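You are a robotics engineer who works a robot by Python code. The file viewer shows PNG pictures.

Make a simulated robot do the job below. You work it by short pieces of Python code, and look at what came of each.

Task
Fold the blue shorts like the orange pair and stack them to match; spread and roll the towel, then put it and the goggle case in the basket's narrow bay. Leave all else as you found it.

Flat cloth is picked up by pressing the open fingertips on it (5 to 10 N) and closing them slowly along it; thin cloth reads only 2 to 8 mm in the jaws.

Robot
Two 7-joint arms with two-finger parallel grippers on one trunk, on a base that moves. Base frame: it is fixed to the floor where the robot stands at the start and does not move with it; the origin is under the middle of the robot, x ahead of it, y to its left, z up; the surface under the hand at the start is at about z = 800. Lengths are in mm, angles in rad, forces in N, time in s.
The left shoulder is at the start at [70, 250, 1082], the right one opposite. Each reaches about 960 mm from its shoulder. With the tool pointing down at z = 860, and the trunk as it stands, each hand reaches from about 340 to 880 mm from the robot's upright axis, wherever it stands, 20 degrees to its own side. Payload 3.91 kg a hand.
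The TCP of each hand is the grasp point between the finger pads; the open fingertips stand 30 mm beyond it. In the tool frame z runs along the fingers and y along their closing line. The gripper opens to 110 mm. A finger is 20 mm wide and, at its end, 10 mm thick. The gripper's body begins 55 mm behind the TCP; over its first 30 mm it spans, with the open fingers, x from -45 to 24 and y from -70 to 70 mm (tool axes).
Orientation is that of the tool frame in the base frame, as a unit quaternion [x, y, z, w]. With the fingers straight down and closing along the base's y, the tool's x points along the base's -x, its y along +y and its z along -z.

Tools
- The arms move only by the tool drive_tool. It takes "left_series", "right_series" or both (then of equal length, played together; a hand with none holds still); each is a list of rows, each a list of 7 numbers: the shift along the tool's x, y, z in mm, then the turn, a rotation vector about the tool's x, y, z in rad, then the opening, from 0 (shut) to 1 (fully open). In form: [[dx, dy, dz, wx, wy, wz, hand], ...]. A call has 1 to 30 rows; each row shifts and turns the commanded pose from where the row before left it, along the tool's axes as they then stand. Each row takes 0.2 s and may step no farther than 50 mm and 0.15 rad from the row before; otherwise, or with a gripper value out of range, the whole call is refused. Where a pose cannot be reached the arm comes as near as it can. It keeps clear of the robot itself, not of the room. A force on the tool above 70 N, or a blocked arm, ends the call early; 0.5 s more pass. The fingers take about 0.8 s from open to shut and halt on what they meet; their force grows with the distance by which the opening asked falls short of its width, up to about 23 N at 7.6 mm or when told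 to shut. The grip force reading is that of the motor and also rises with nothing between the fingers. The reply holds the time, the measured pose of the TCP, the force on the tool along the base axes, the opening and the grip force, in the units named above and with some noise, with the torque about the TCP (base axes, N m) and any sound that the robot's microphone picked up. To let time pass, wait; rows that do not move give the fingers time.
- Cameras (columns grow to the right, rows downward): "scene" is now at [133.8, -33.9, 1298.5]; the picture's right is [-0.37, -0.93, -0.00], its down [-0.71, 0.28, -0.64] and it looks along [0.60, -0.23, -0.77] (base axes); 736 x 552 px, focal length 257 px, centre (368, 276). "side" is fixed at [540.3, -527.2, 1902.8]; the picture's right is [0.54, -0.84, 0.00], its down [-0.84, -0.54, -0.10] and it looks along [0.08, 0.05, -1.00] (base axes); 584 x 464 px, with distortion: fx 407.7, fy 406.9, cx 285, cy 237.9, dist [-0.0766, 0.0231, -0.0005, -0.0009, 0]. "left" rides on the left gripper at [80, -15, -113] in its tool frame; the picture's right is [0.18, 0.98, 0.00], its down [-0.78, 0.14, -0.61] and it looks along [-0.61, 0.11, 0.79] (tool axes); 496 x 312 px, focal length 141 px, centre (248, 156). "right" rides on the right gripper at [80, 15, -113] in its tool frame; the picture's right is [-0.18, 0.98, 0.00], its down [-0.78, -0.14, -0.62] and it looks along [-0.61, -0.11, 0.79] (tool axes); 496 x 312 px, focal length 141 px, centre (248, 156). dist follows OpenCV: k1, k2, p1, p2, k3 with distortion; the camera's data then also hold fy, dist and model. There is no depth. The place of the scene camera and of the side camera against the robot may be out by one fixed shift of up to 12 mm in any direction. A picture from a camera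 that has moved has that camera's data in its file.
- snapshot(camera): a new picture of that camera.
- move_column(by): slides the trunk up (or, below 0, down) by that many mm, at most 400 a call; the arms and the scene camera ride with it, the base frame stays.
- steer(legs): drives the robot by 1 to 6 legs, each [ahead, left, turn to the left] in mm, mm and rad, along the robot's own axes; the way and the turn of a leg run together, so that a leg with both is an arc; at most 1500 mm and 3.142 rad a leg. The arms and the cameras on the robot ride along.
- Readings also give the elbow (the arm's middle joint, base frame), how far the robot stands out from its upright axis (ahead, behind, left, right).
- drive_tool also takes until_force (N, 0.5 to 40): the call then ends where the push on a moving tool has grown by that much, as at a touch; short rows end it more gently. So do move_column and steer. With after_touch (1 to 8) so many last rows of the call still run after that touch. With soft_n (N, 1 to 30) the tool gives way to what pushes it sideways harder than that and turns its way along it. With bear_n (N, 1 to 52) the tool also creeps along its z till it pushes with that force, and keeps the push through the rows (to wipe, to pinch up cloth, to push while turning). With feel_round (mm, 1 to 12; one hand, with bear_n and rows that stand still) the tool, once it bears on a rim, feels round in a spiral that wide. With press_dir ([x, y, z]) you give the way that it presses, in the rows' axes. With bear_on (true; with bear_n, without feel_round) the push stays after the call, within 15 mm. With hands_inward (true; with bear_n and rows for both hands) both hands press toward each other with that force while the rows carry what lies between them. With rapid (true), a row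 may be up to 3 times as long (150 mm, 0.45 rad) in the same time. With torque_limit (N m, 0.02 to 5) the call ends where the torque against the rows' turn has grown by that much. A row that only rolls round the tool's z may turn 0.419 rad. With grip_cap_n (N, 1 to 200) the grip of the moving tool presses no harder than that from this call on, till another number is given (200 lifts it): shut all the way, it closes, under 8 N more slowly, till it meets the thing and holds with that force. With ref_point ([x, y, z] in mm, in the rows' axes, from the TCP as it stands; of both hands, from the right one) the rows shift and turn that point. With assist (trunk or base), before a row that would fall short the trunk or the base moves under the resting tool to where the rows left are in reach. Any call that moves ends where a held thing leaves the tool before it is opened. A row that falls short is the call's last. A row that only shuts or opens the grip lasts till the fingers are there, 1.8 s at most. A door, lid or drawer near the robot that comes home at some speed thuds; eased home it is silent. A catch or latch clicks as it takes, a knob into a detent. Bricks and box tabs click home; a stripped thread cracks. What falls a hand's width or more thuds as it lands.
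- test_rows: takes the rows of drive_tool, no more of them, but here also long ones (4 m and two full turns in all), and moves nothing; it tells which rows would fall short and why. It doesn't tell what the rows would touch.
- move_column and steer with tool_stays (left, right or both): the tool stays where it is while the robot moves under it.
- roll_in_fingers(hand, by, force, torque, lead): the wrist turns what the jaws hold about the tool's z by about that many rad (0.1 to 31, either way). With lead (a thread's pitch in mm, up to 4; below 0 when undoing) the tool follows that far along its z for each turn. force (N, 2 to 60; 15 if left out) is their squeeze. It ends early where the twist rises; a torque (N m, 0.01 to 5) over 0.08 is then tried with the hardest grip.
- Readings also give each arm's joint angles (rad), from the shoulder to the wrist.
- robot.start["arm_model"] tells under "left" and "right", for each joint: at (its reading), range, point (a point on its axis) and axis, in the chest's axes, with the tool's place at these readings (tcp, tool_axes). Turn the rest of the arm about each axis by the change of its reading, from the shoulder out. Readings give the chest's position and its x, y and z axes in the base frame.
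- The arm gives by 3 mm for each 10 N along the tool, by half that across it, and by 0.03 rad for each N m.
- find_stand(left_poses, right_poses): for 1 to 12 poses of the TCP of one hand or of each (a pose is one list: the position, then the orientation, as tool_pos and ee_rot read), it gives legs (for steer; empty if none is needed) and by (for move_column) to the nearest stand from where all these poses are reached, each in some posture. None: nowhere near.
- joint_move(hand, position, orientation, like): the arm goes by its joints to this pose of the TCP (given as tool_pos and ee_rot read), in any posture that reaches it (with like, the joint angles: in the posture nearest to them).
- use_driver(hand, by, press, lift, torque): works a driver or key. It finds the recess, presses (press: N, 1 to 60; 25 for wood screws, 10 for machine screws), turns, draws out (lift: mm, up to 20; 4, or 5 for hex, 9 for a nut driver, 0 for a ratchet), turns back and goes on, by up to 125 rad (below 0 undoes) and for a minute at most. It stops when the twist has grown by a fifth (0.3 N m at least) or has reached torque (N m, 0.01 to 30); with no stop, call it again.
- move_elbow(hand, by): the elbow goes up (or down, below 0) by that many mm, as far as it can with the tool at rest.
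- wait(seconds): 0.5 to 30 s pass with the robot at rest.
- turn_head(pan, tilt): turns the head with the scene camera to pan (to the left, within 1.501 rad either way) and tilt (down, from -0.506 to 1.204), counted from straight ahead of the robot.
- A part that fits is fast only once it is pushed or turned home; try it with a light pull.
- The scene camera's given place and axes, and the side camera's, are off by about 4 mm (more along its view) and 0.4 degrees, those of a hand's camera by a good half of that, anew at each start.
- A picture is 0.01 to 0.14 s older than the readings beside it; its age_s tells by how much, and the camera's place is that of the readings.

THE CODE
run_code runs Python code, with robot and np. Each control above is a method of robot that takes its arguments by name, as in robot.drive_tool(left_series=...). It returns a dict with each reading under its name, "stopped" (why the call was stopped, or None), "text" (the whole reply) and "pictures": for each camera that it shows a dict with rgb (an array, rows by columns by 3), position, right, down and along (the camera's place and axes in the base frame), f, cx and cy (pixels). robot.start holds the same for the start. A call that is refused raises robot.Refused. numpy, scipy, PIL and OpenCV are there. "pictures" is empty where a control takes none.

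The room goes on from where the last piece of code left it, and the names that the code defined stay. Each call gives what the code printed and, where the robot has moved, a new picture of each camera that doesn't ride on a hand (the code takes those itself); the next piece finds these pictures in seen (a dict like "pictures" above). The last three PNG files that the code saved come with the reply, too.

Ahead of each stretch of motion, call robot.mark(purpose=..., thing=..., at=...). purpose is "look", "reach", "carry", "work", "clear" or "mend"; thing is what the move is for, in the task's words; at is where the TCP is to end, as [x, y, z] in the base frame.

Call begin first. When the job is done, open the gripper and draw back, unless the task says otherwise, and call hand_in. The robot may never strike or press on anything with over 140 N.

Request:
begin()

```text
The code runs in /workdir/runs/start0.
clock: 0.0
left_tool_pos: [498.0, -50.8, 961.6]
left_ee_rot: [0.003, 1.0, 0.001, -0.001]
left_force: [0.0, 0.0, 0.0]
left_ft_torque: [0.0, 0.0, 0.0]
left_gripper_width: 110.0
left_gripper_force: 0.2
left_joint angles: [1.524, 0.199, -1.332, 1.751, -1.576, 1.805, -1.602]
left_elbow: [465.9, 310.2, 1067.9]
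right_tool_pos: [406.2, -565.7, 1017.1]
right_ee_rot: [0.002, 1.0, -0.004, 0.0]
right_force: [0.0, 0.0, 0.0]
right_ft_torque: [0.0, 0.0, 0.0]
right_gripper_width: 110.0
right_gripper_force: 0.0
right_joint angles: [0.351, 1.963, -0.311, 1.925, 1.927, -1.503, 0.218]
right_elbow: [37.0, -622.0, 1226.9]
trunk travel left (down, up): [-517.0, 423.0]
robot x, y, heading: [-0.7, 0.6, -0.004]
stands out: [540.0, 290.0, 370.0, 700.0]
chest position: [3.2, -2.0, 1081.8]
chest axes: [[1.0, 0.0, -0.0031], [0.0, 1.0, 0.0019], [0.0031, -0.0019, 1.0]]
head pan, tilt: [-0.375, 0.869]
at 0 s; pictures: scene, side
```

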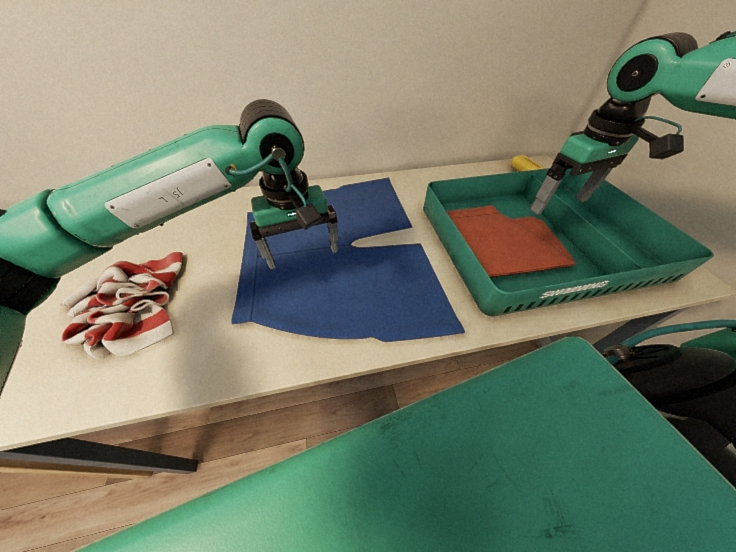

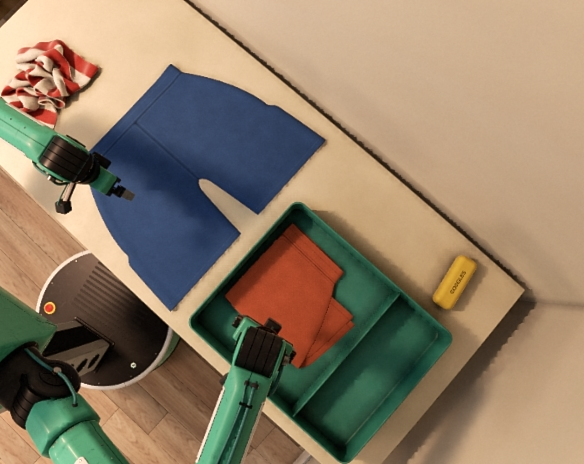

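```python
import numpy as np, cv2
from PIL import Image
print(robot.start.keys())
P=robot.start['pictures']
for k,v in P.items():
    print(k,{a:(b if a!='rgb' else b.shape) for a,b in v.items()})
print(robot.start['arm_model'])
def up(img,box,s,name):
    x0,y0,x1,y1=box
    im=cv2.resize(img[y0:y1,x0:x1],None,fx=s,fy=s,interpolation=cv2.INTER_CUBIC)
    Image.fromarray(im).save(name)
up(P['side']['rgb'],(170,180,490,464),4,'a.png')
up(P['scene']['rgb'],(400,130,736,340),4,'b.png')
up(P['side']['rgb'],(0,0,340,320),4,'c.png')
```

```text
dict_keys(['stopped', 'text', 'clock', 'left_tool_pos', 'left_ee_rot', 'left_force', 'left_ft_torque', 'left_gripper_width', 'left_gripper_force', 'left_joint angles', 'left_elbow', 'right_tool_pos', 'right_ee_rot', 'right_force', 'right_ft_torque', 'right_gripper_width', 'right_gripper_force', 'right_joint angles', 'right_elbow', 'trunk travel left (down, up)', 'robot x, y, heading', 'stands out', 'chest position', 'chest axes', 'head pan, tilt', 'pictures', 'arm_model'])
scene {'position': array([ 133.8,  -33.9, 1298.5]), 'right': array([-3.662e-01, -9.305e-01, -7.000e-04]), 'down': array([-0.713 ,  0.2811, -0.6424]), 'along': array([ 0.598 , -0.2348, -0.7664]), 'f': 256.7, 'cx': 368.0, 'cy': 276.0, 'age_s': 0.12, 'rgb': (552, 736, 3)}
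right {'position': array([ 325. , -550.2, 1129.3]), 'right': array([ 0.1811,  0.9834, -0.0097]), 'down': array([ 0.7749, -0.1366,  0.6171]), 'along': array([ 0.6057, -0.1193, -0.7868]), 'f': 140.6, 'cx': 248.0, 'cy': 156.0, 'age_s': 0.094, 'rgb': (312, 496, 3)}
left {'position': array([ 417.1,  -65.1, 1074.8]), 'right': array([-1.721e-01,  9.851e-01,  9.000e-04]), 'down': array([0.778 , 0.1354, 0.6135]), 'along': array([ 0.6042,  0.1063, -0.7898]), 'f': 140.6, 'cx': 248.0, 'cy': 156.0, 'age_s': 0.12, 'rgb': (312, 496, 3)}
side {'position': array([ 540.3, -527.2, 1902.8]), 'right': array([ 0.5384, -0.8427,  0.    ]), 'down': array([-0.8388, -0.5359, -0.0962]), 'along': array([ 0.0811,  0.0518, -0.9954]), 'f': 407.7, 'cx': 285.0, 'cy': 237.9, 'fy': 406.9, 'dist': array([-0.0766,  0.0231, -0.0005, -0.0009,  0.    ]), 'model': 'radial', 'age_s': 0.111, 'rgb': (464, 584, 3)}
{'left': {'at': [1.52315, 0.19967, -1.33221, 1.75091, -1.5769, 1.8045, -1.60274], 'range': [[-1.15192, 2.96706], [-0.40143, 2.56563], [-2.56563, 2.56563], [0.03491, 2.51327], [-2.86234, 2.86234], [-2.00713, 2.00713], [-3.00197, 3.00197]], 'point': [[66.7, 176.5, 0.2], [66.7, 252.1, 0.0], [184.2, 275.9, -5.2], [462.4, 312.3, -13.0], [485.3, 197.7, 14.6], [491.4, -46.8, 73.4], [491.6, -46.9, 18.4]], 'axis': [[0.0, -1.0, 0.0019], [0.0445, 0.0019, 0.999], [-0.9792, -0.1982, 0.0441], [0.0035, -0.2336, -0.9723], [-0.0243, 0.972, -0.2336], [0.9997, 0.0259, 0.0036], [-0.0037, 0.0019, 1.0]], 'slides': [False, False, False, False, False, False, False], 'tcp': [492.1, -47.2, -116.6], 'tool_axes': [[-1.0, 0.0061, -0.0037], [0.0061, 1.0, -0.0019], [0.0037, -0.0019, -1.0]]}, 'right': {'at': [0.35099, 1.96315, -0.30997, 1.92545, 1.92737, -1.50343, 0.21747], 'range': [[-1.15192, 2.96706], [-0.40143, 2.56563], [-2.56563,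 2.56563], [0.03491, 2.51327], [-2.86234, 2.86234], [-2.00713, 2.00713], [-3.00197, 3.00197]], 'point': [[66.7, -172.3, 0.9], [66.7, -247.9, 1.0], [50.8, -358.7, 44.3], [33.5, -619.5, 146.5], [153.3, -612.6, 146.3], [398.7, -559.4, 130.4], [399.1, -560.1, 75.4]], 'axis': [[0.0, -1.0, 0.0019], [-0.938, -0.0007, -0.3468], [-0.1326, -0.9233, 0.3605], [-0.0191, 0.366, 0.9304], [0.9754, 0.2114, -0.0632], [0.2126, -0.977, 0.0135], [0.0069, -0.0124, -0.9999]], 'slides': [False, False, False, False, False, False, False], 'tcp': [400.0, -561.8, -59.6], 'tool_axes': [[-1.0, 0.0031, -0.0069], [0.0032, 0.9999, -0.0124], [0.0069, -0.0124, -0.9999]]}}
at 0 s; pictures: a.png, b.png, c.png
```

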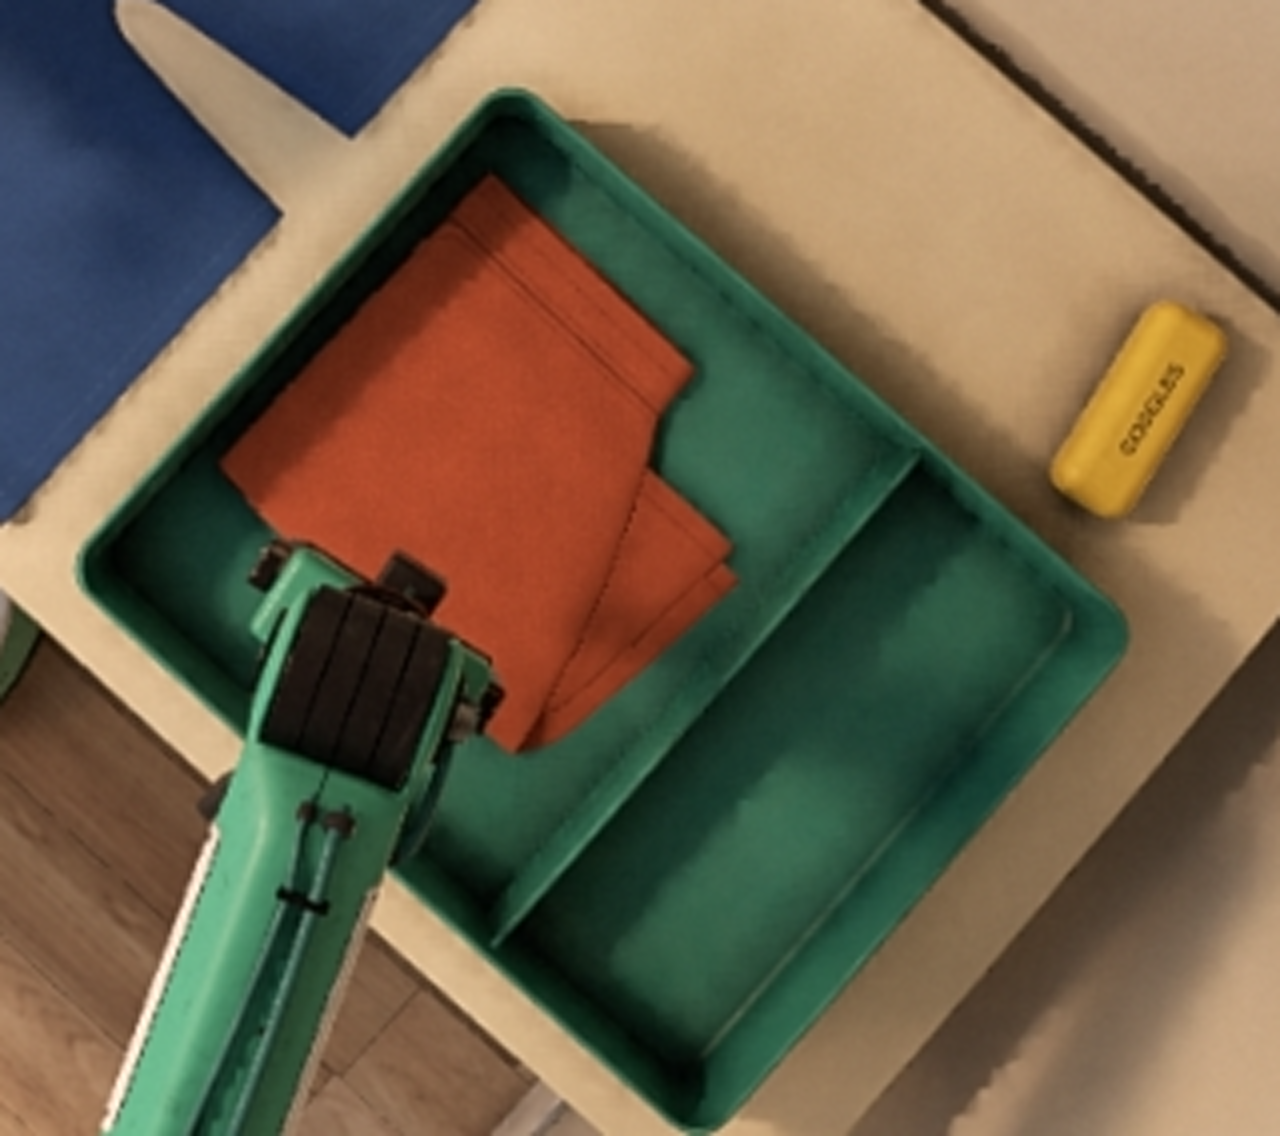

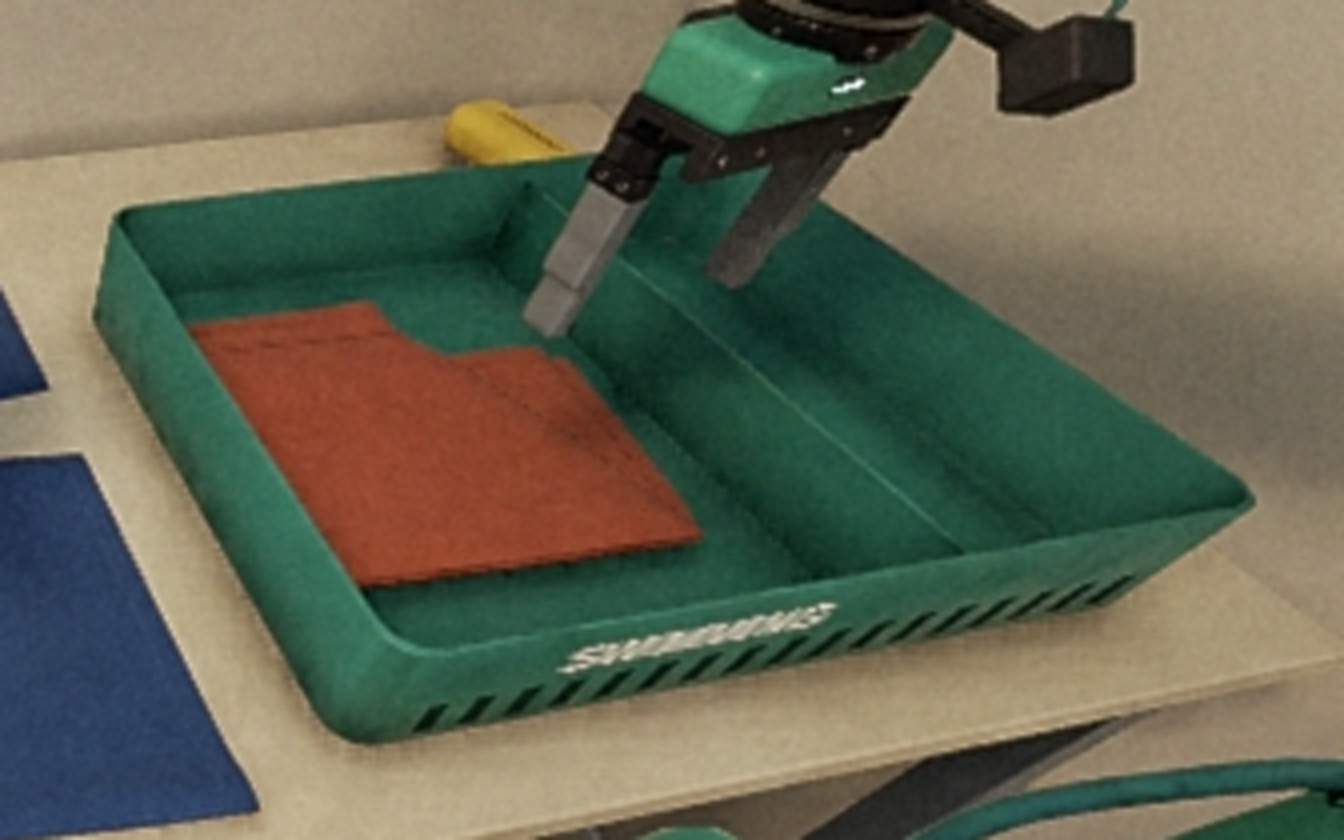

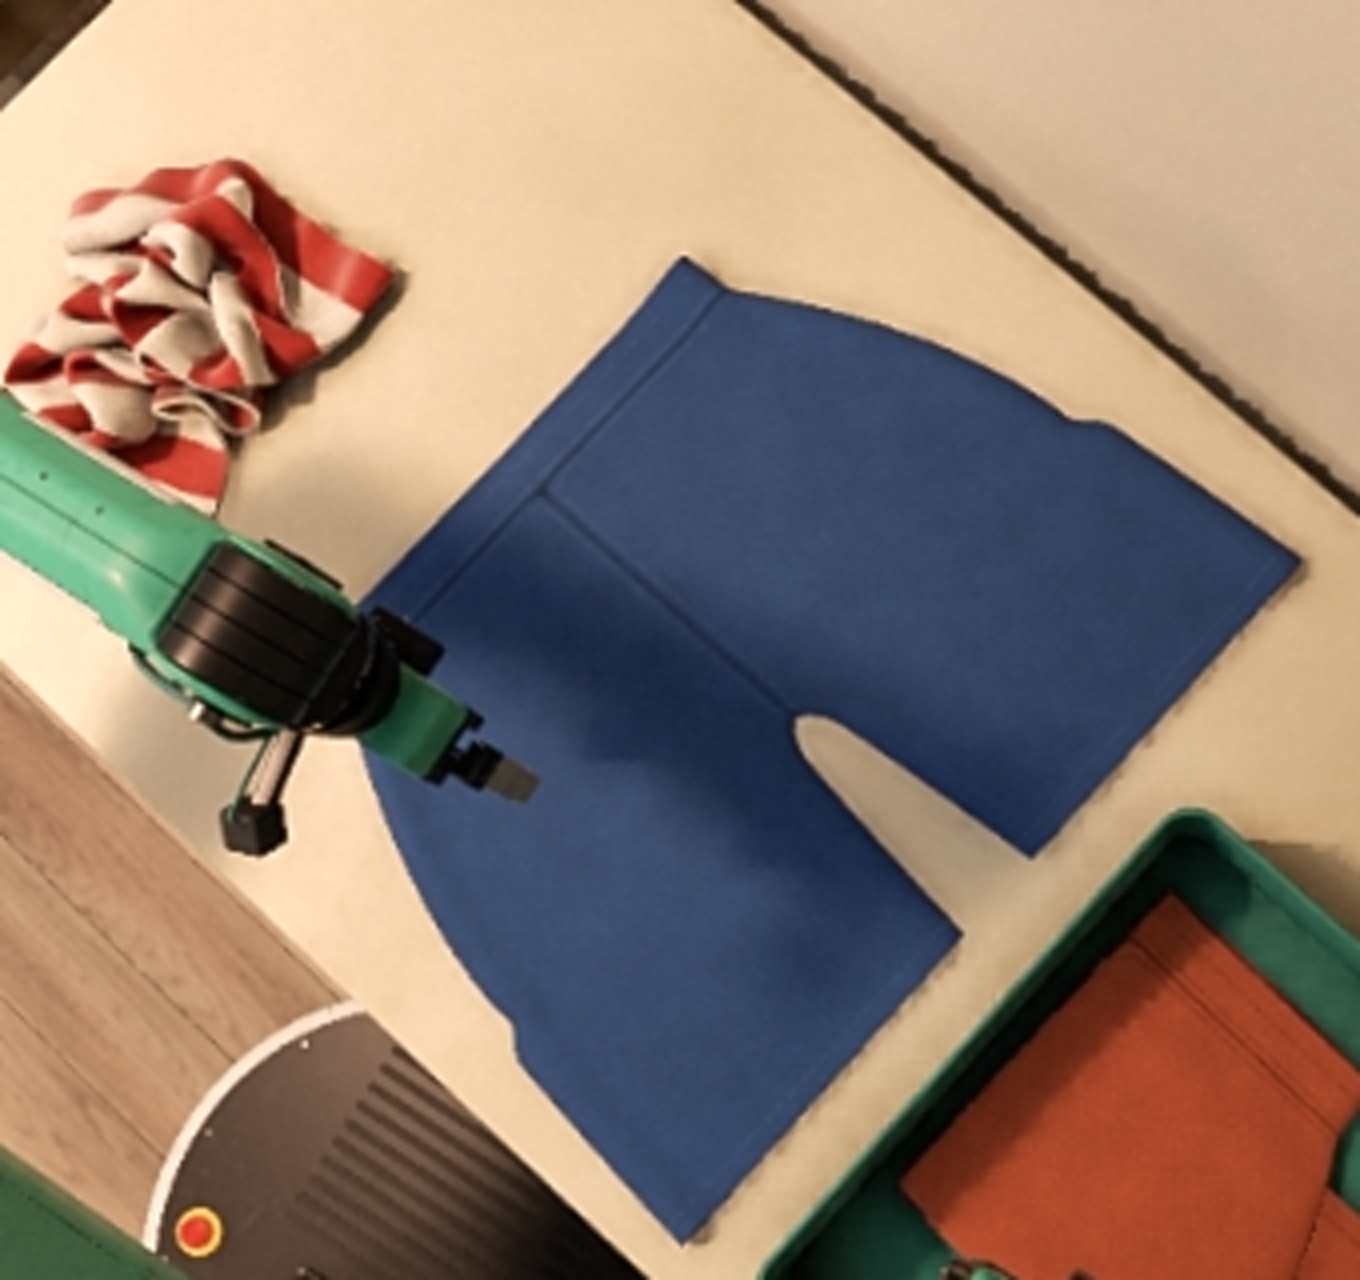

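```python
from scipy.spatial.transform import Rotation as R
def camR(c):
    M=np.array([c['right'],c['down'],c['along']],float)
    u,s,vt=np.linalg.svd(M); return u@vt
def proj(c,X):
    X=np.asarray(X,float); sh=X.shape
    q=(X.reshape(-1,3)-c['position'])@camR(c).T
    x=q[:,0]/q[:,2]; y=q[:,1]/q[:,2]
    if 'dist' in c:
        k1,k2,p1,p2,k3=c['dist']; r2=x*x+y*y
        f=1+k1*r2+k2*r2**2+k3*r2**3
        x,y=x*f+2*p1*x*y+p2*(r2+2*x*x), y*f+p1*(r2+2*y*y)+2*p2*x*y
    u=c['f']*x+c['cx']; v=c.get('fy',c['f'])*y+c['cy']
    u[q[:,2]<=0]=-1e4
    return np.stack([u,v],1).reshape(sh[:-1]+(2,))
def ray(c,uv):
    if 'dist' in c:
        K=np.array([[c['f'],0,c['cx']],[0,c['fy'],c['cy']],[0,0,1]])
        x,y=cv2.undistortPoints(np.array([[uv]],float),K,np.array(c['dist']))[0,0]
    else:
        x=(uv[0]-c['cx'])/c['f']; y=(uv[1]-c['cy'])/c['f']
    d=camR(c).T@np.array([x,y,1]); return d/np.linalg.norm(d)
def bp(c,uv,z=800):
    d=ray(c,uv); p=np.array(c['position'],float); return p+d*(z-p[2])/d[2]
def tri(*obs):
    A=np.zeros((3,3));b=np.zeros(3)
    for c,uv in obs:
        d=ray(c,uv); M=np.eye(3)-np.outer(d,d); A+=M; b+=M@np.array(c['position'])
    X=np.linalg.solve(A,b)
    return X,[np.round(proj(c,X)-uv,1) for c,uv in obs]
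def ortho(c,xr,yr,z=800,s=1.0,name=None,grid=50,pts=None,gain=1):
    # picture: up = +x, left = +y
    xs=np.arange(xr[1],xr[0],-1/s); ys=np.arange(yr[1],yr[0],-1/s)
    Y,X=np.meshgrid(ys,xs)
    uv=proj(c,np.stack([X,Y,np.full_like(X,z)],-1)).astype(np.float32)
    im=cv2.remap(c['rgb'],uv[...,0],uv[...,1],cv2.INTER_CUBIC)
    if gain!=1: im=np.clip(im.astype(float)*gain,0,255).astype(np.uint8)
    if grid:
        ov=im.copy()
        for x in np.arange(np.ceil(xr[0]/grid)*grid,xr[1],grid):
            r=int((xr[1]-x)*s); cv2.line(ov,(0,r),(im.shape[1],r),(255,255,255),1)
        for y in np.arange(np.ceil(yr[0]/grid)*grid,yr[1],grid):
            q=int((yr[1]-y)*s); cv2.line(ov,(q,0),(q,im.shape[0]),(255,255,255),1)
        im=cv2.addWeighted(ov,0.25,im,0.75,0)
        for x in np.arange(np.ceil(xr[0]/grid)*grid,xr[1],grid):
            r=int((xr[1]-x)*s); cv2.putText(im,str(int(x)),(2,r-2),0,0.4,(0,255,255),1)
        for y in np.arange(np.ceil(yr[0]/grid)*grid,yr[1],grid if s>=0.9 else 2*grid):
            q=int((yr[1]-y)*s); cv2.putText(im,str(int(y)),(q+2,12),0,0.4,(0,255,255),1)
    if pts is not None:
        for p in pts: cv2.circle(im,(int((yr[1]-p[1])*s),int((xr[1]-p[0])*s)),3,(255,0,255),-1)
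    if name: Image.fromarray(im).save(name)
    return im
ortho(P['side'],(100,1100),(-1100,700),800,0.9,'a.png',grid=100)
ortho(P['scene'],(100,1100),(-1100,700),800,0.9,'b.png',grid=100)
a=cv2.resize(P['left']['rgb'],None,fx=2.5,fy=2.5,interpolation=cv2.INTER_CUBIC);b=cv2.resize(P['right']['rgb'],None,fx=2.5,fy=2.5,interpolation=cv2.INTER_CUBIC)
Image.fromarray(np.vstack([a,b])).save('c.png')
```

```text
at 0 s; pictures: a.png, b.png, c.png
```

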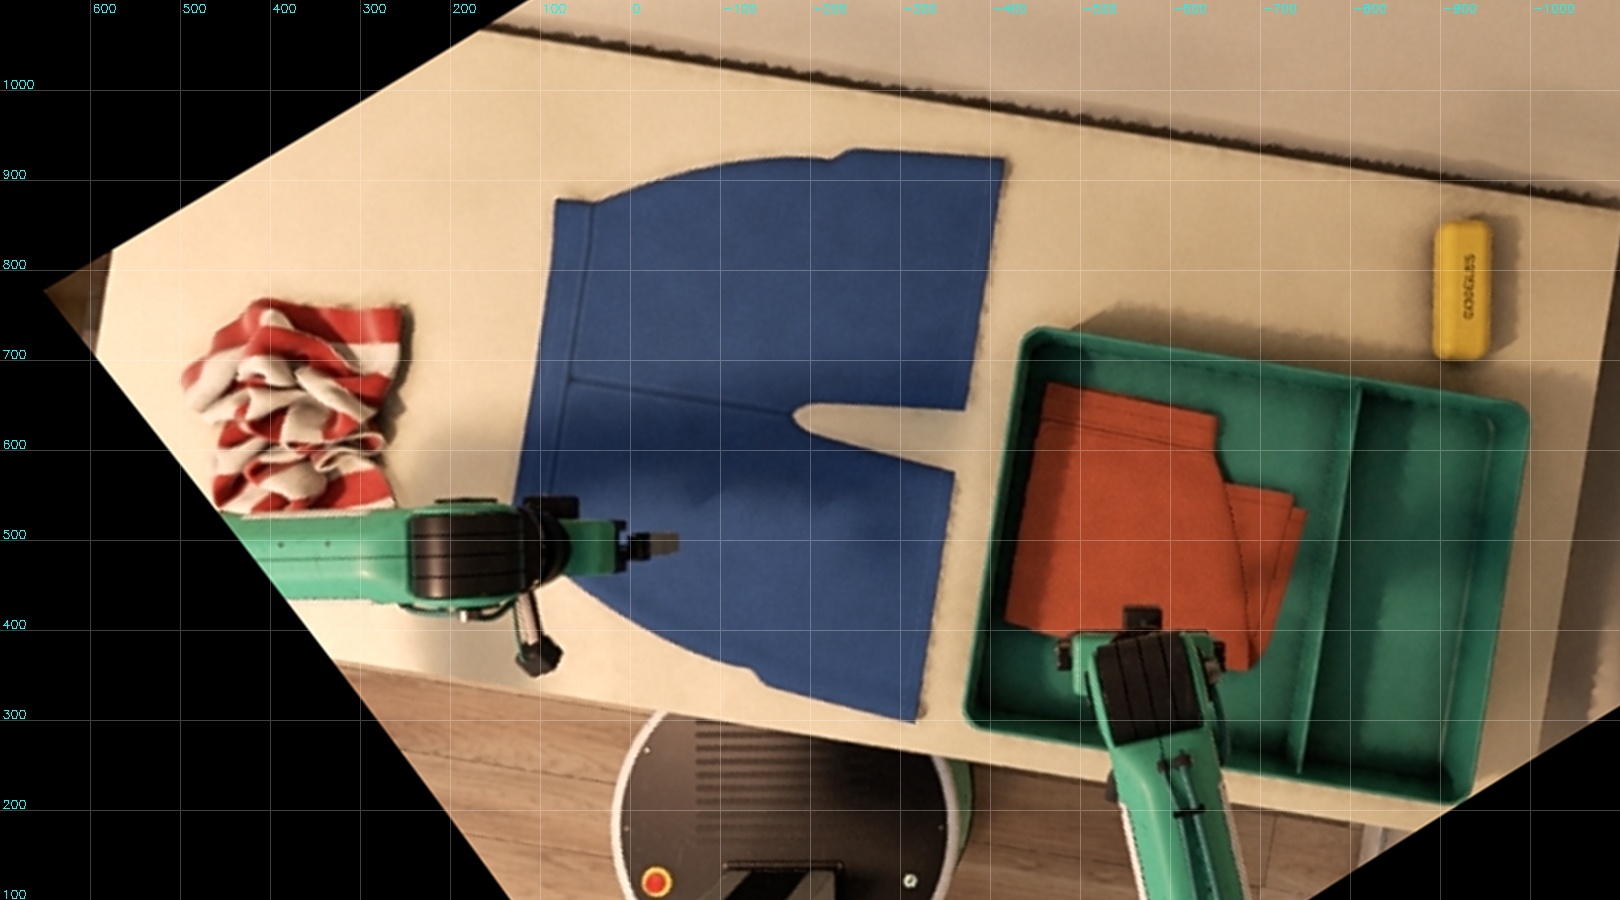

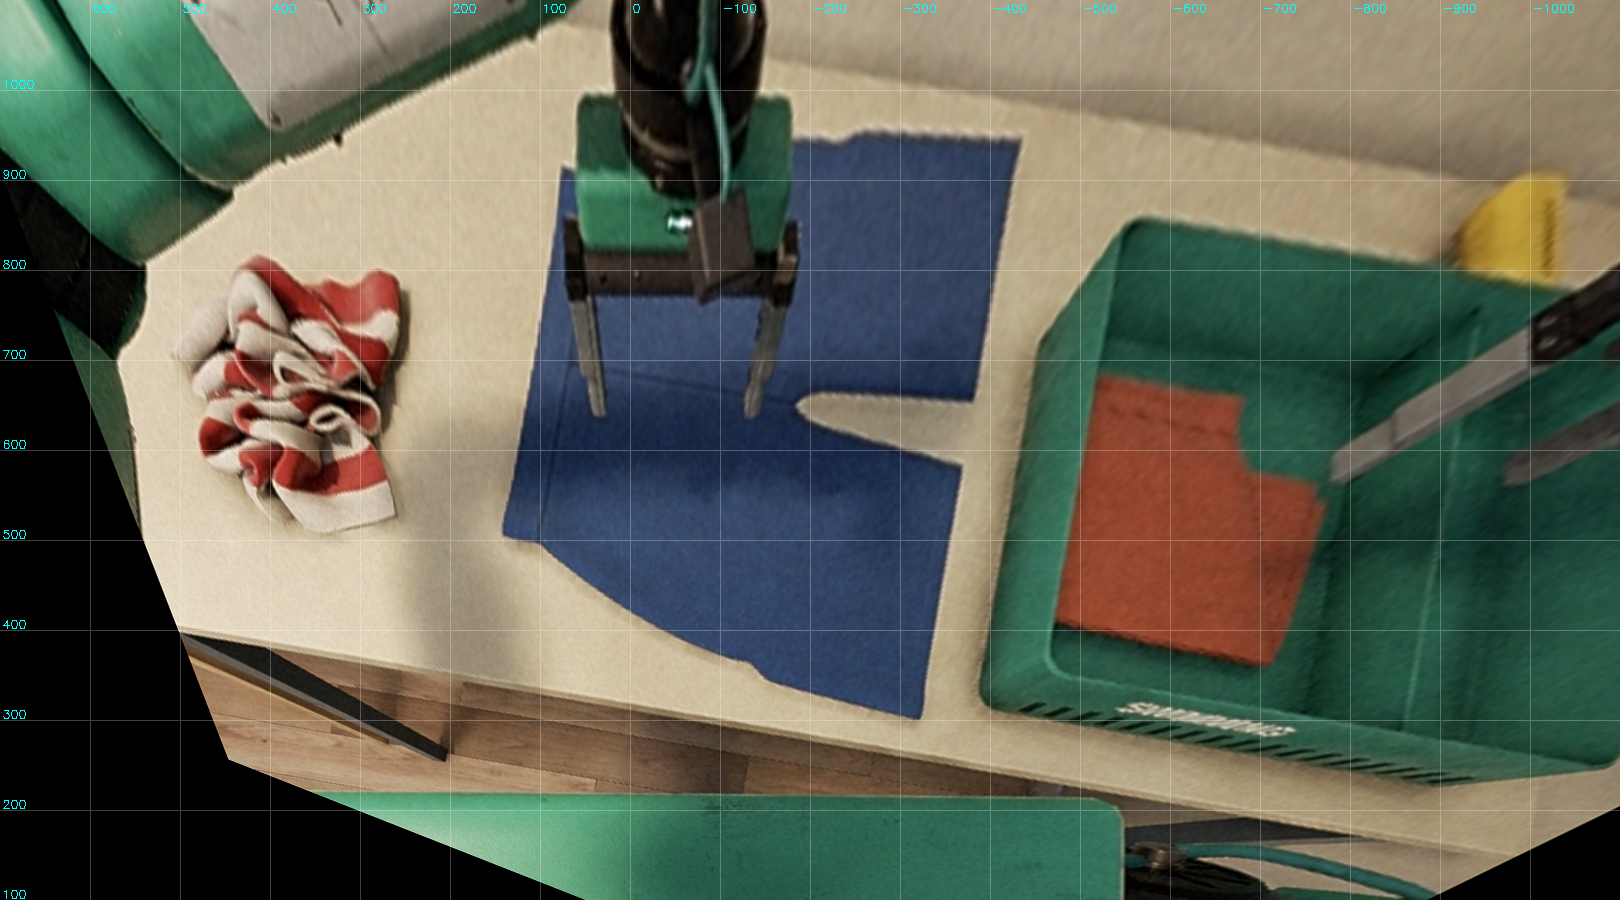

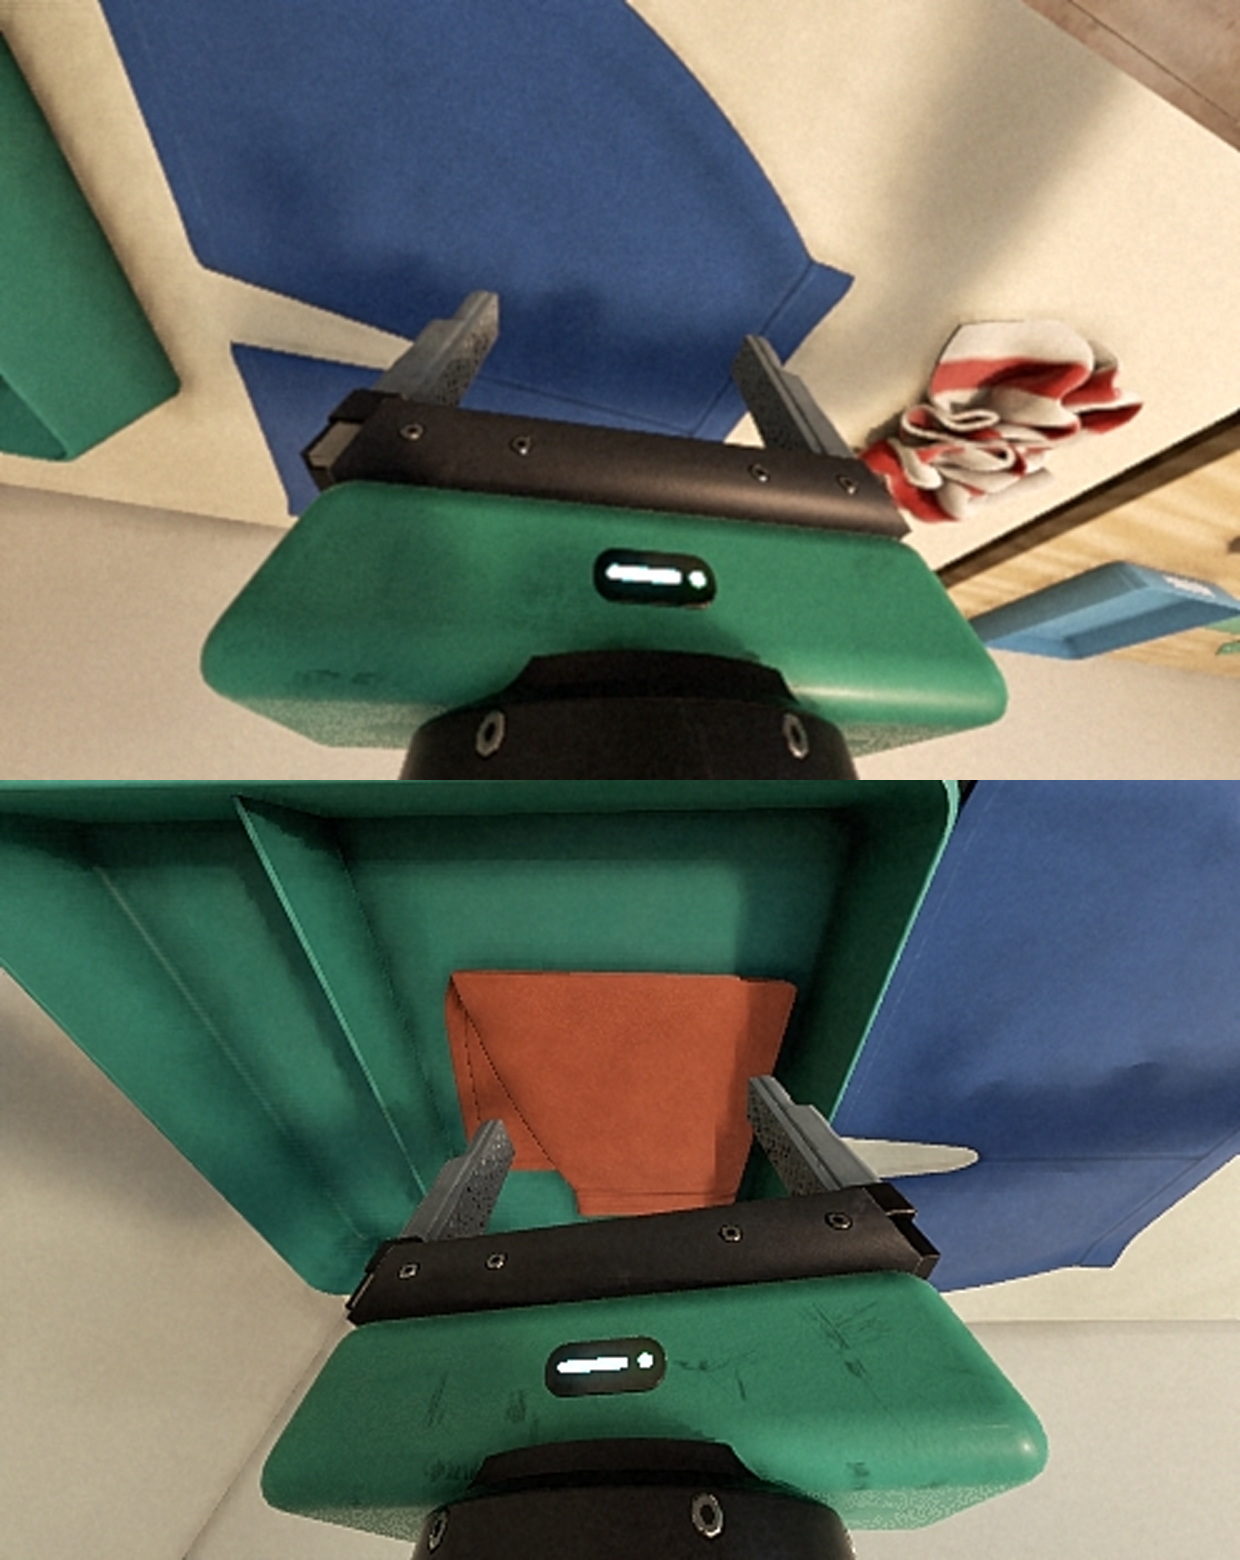

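```python
import time
def snap(cam,n=1):
    rs=[robot.snapshot(camera=cam) for i in range(n)]
    c=dict(rs[-1]['pictures'][cam])
    if n>1: c['rgb']=np.mean([r['pictures'][cam]['rgb'].astype(float) for r in rs],0).round().astype(np.uint8)
    return c
S0={k:snap(k,6) for k in ['side','scene','left','right']}
a=ortho(S0['right'],(300,750),(-820,-370),808,2,grid=50,gain=1.3)
b=ortho(S0['side'],(300,750),(-820,-370),808,2,grid=50,gain=1.3)
Image.fromarray(np.hstack([a,b])).save('a.png')
up(S0['right']['rgb'],(160,60,340,190),8,'b.png')
up(S0['scene']['rgb'],(430,190,600,290),8,'c.png')
print(robot.snapshot(camera='side')['text'])
```

```text
taken
at 0 s; pictures: a.png, b.png, c.png
```

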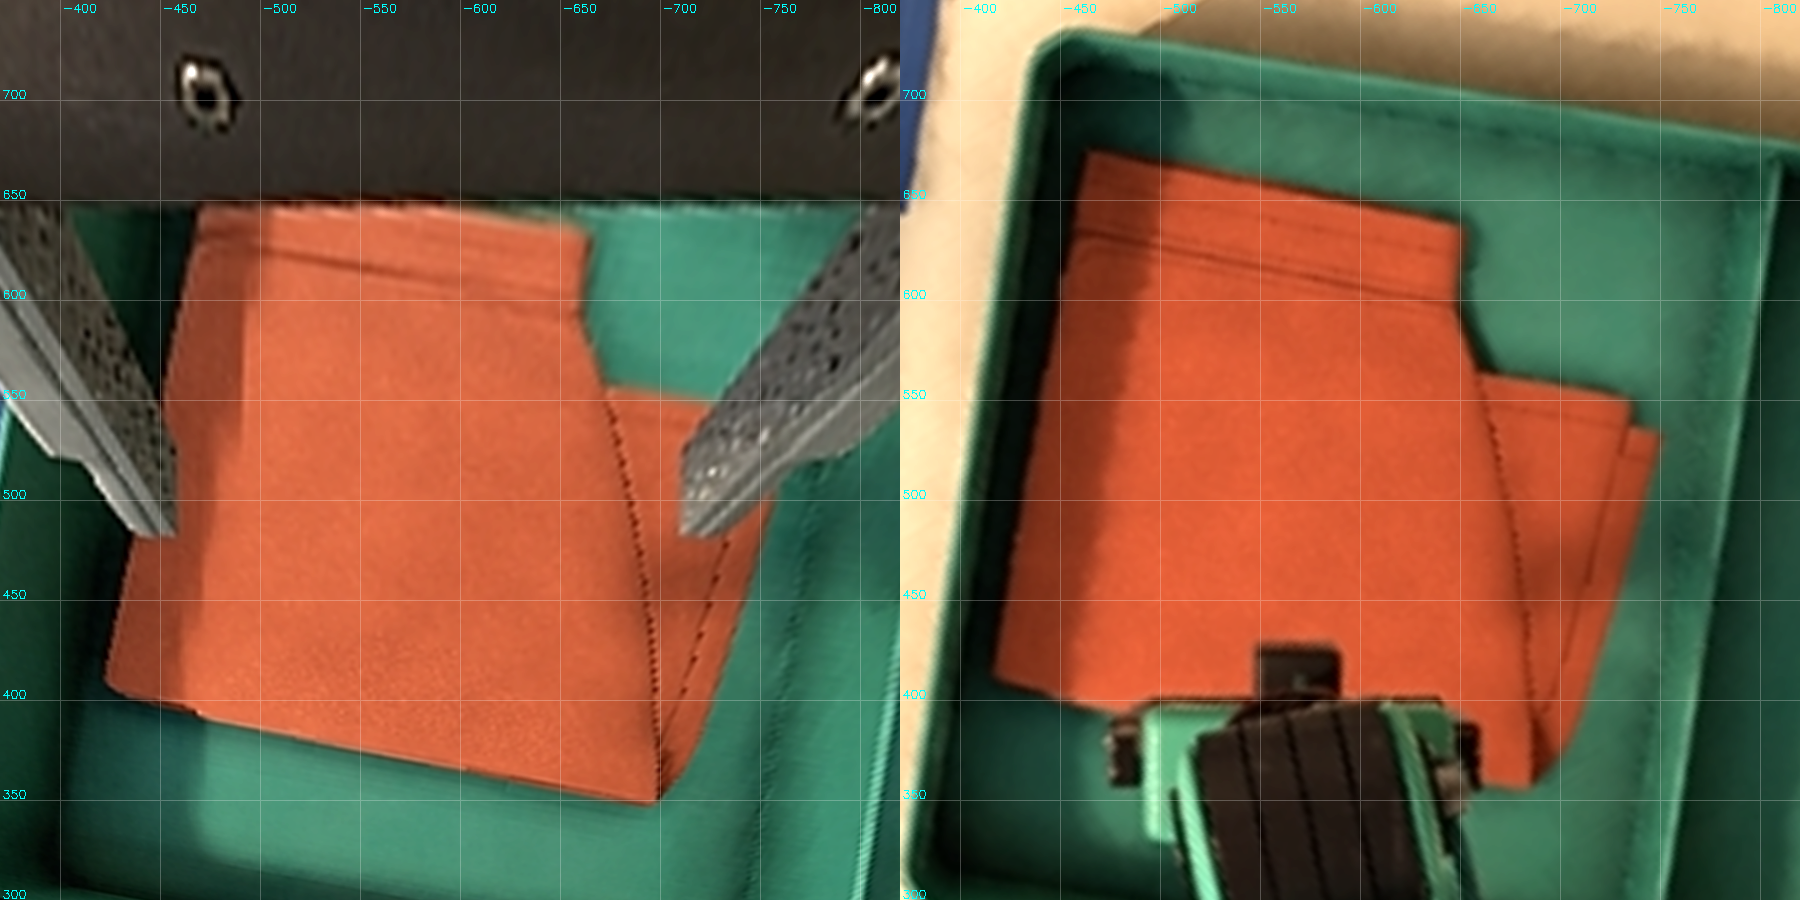

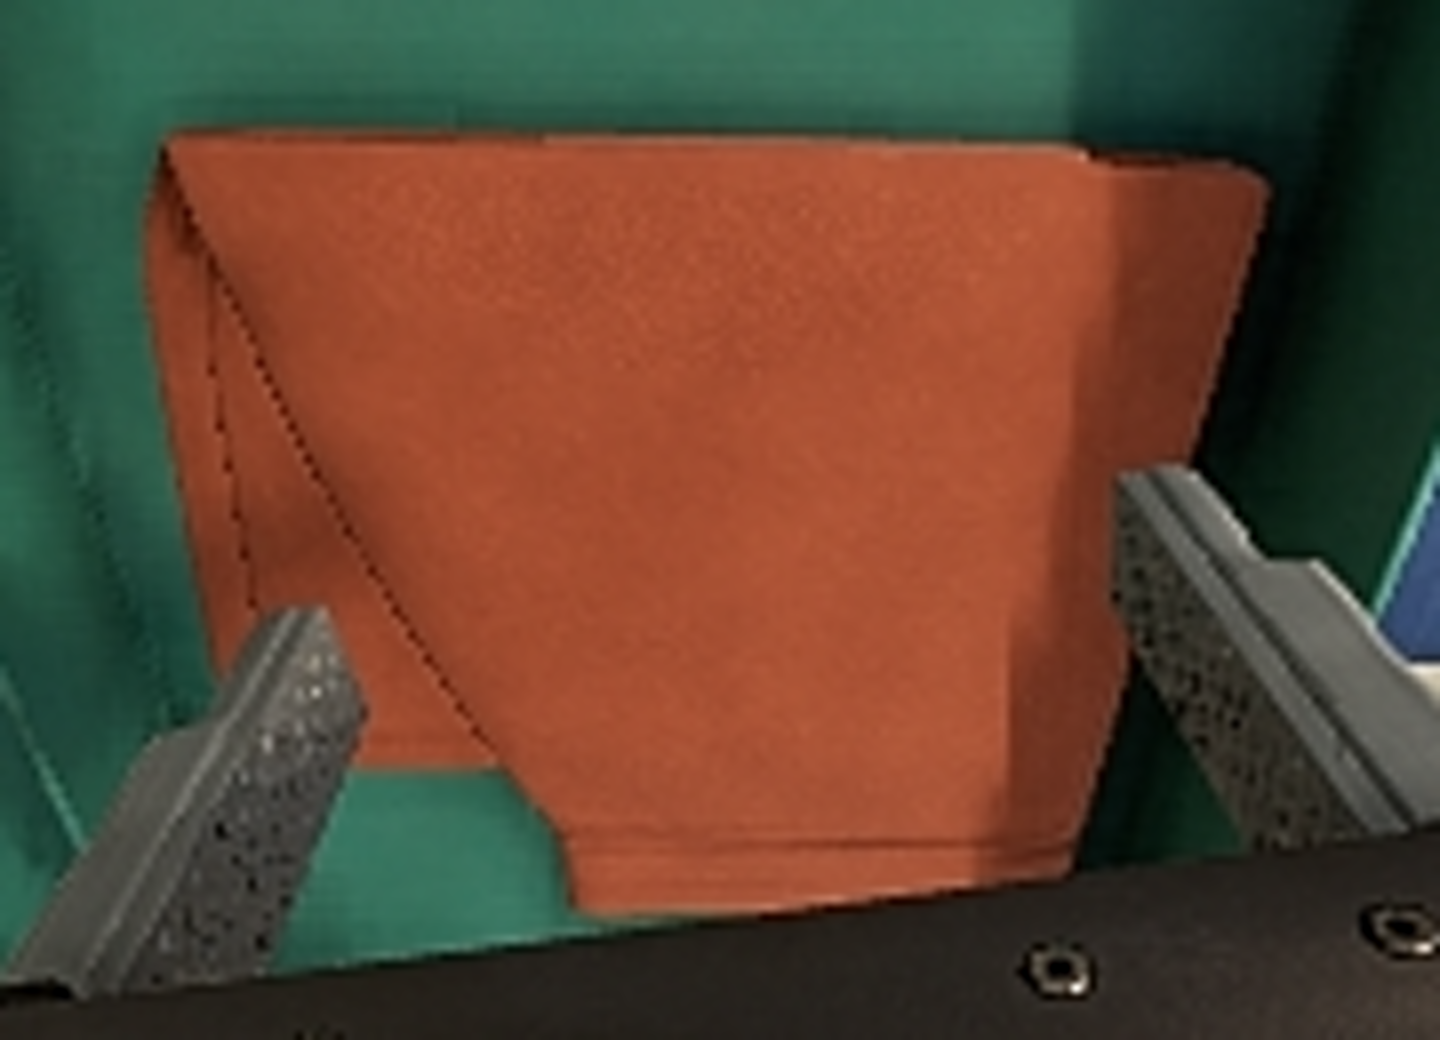

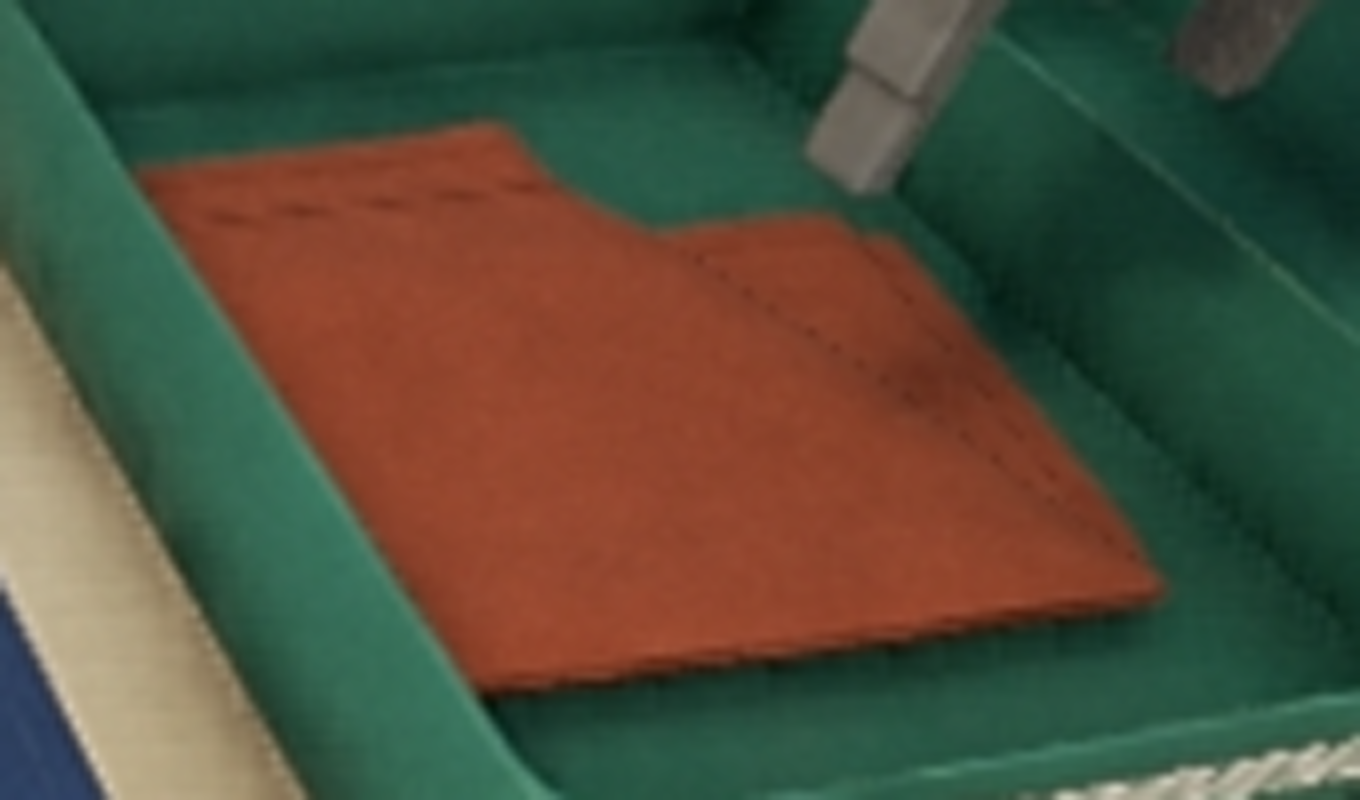

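```python
def bluemask(im):
    f=im.astype(float); return (f[...,2]-f[...,0])>12
ims=[]
for k in ['side','scene','left','right']:
    ims.append(ortho(S0[k],(250,1000),(-480,200),802,1.2,grid=50))
Image.fromarray(np.vstack([np.hstack(ims[:2]),np.hstack(ims[2:])])).save('a.png')
up(S0['side']['rgb'],(0,30,110,140),10,'b.png')
up(S0['scene']['rgb'],(50,235,200,370),8,'c.png')
```

```text
at 0 s; pictures: a.png, b.png, c.png
```

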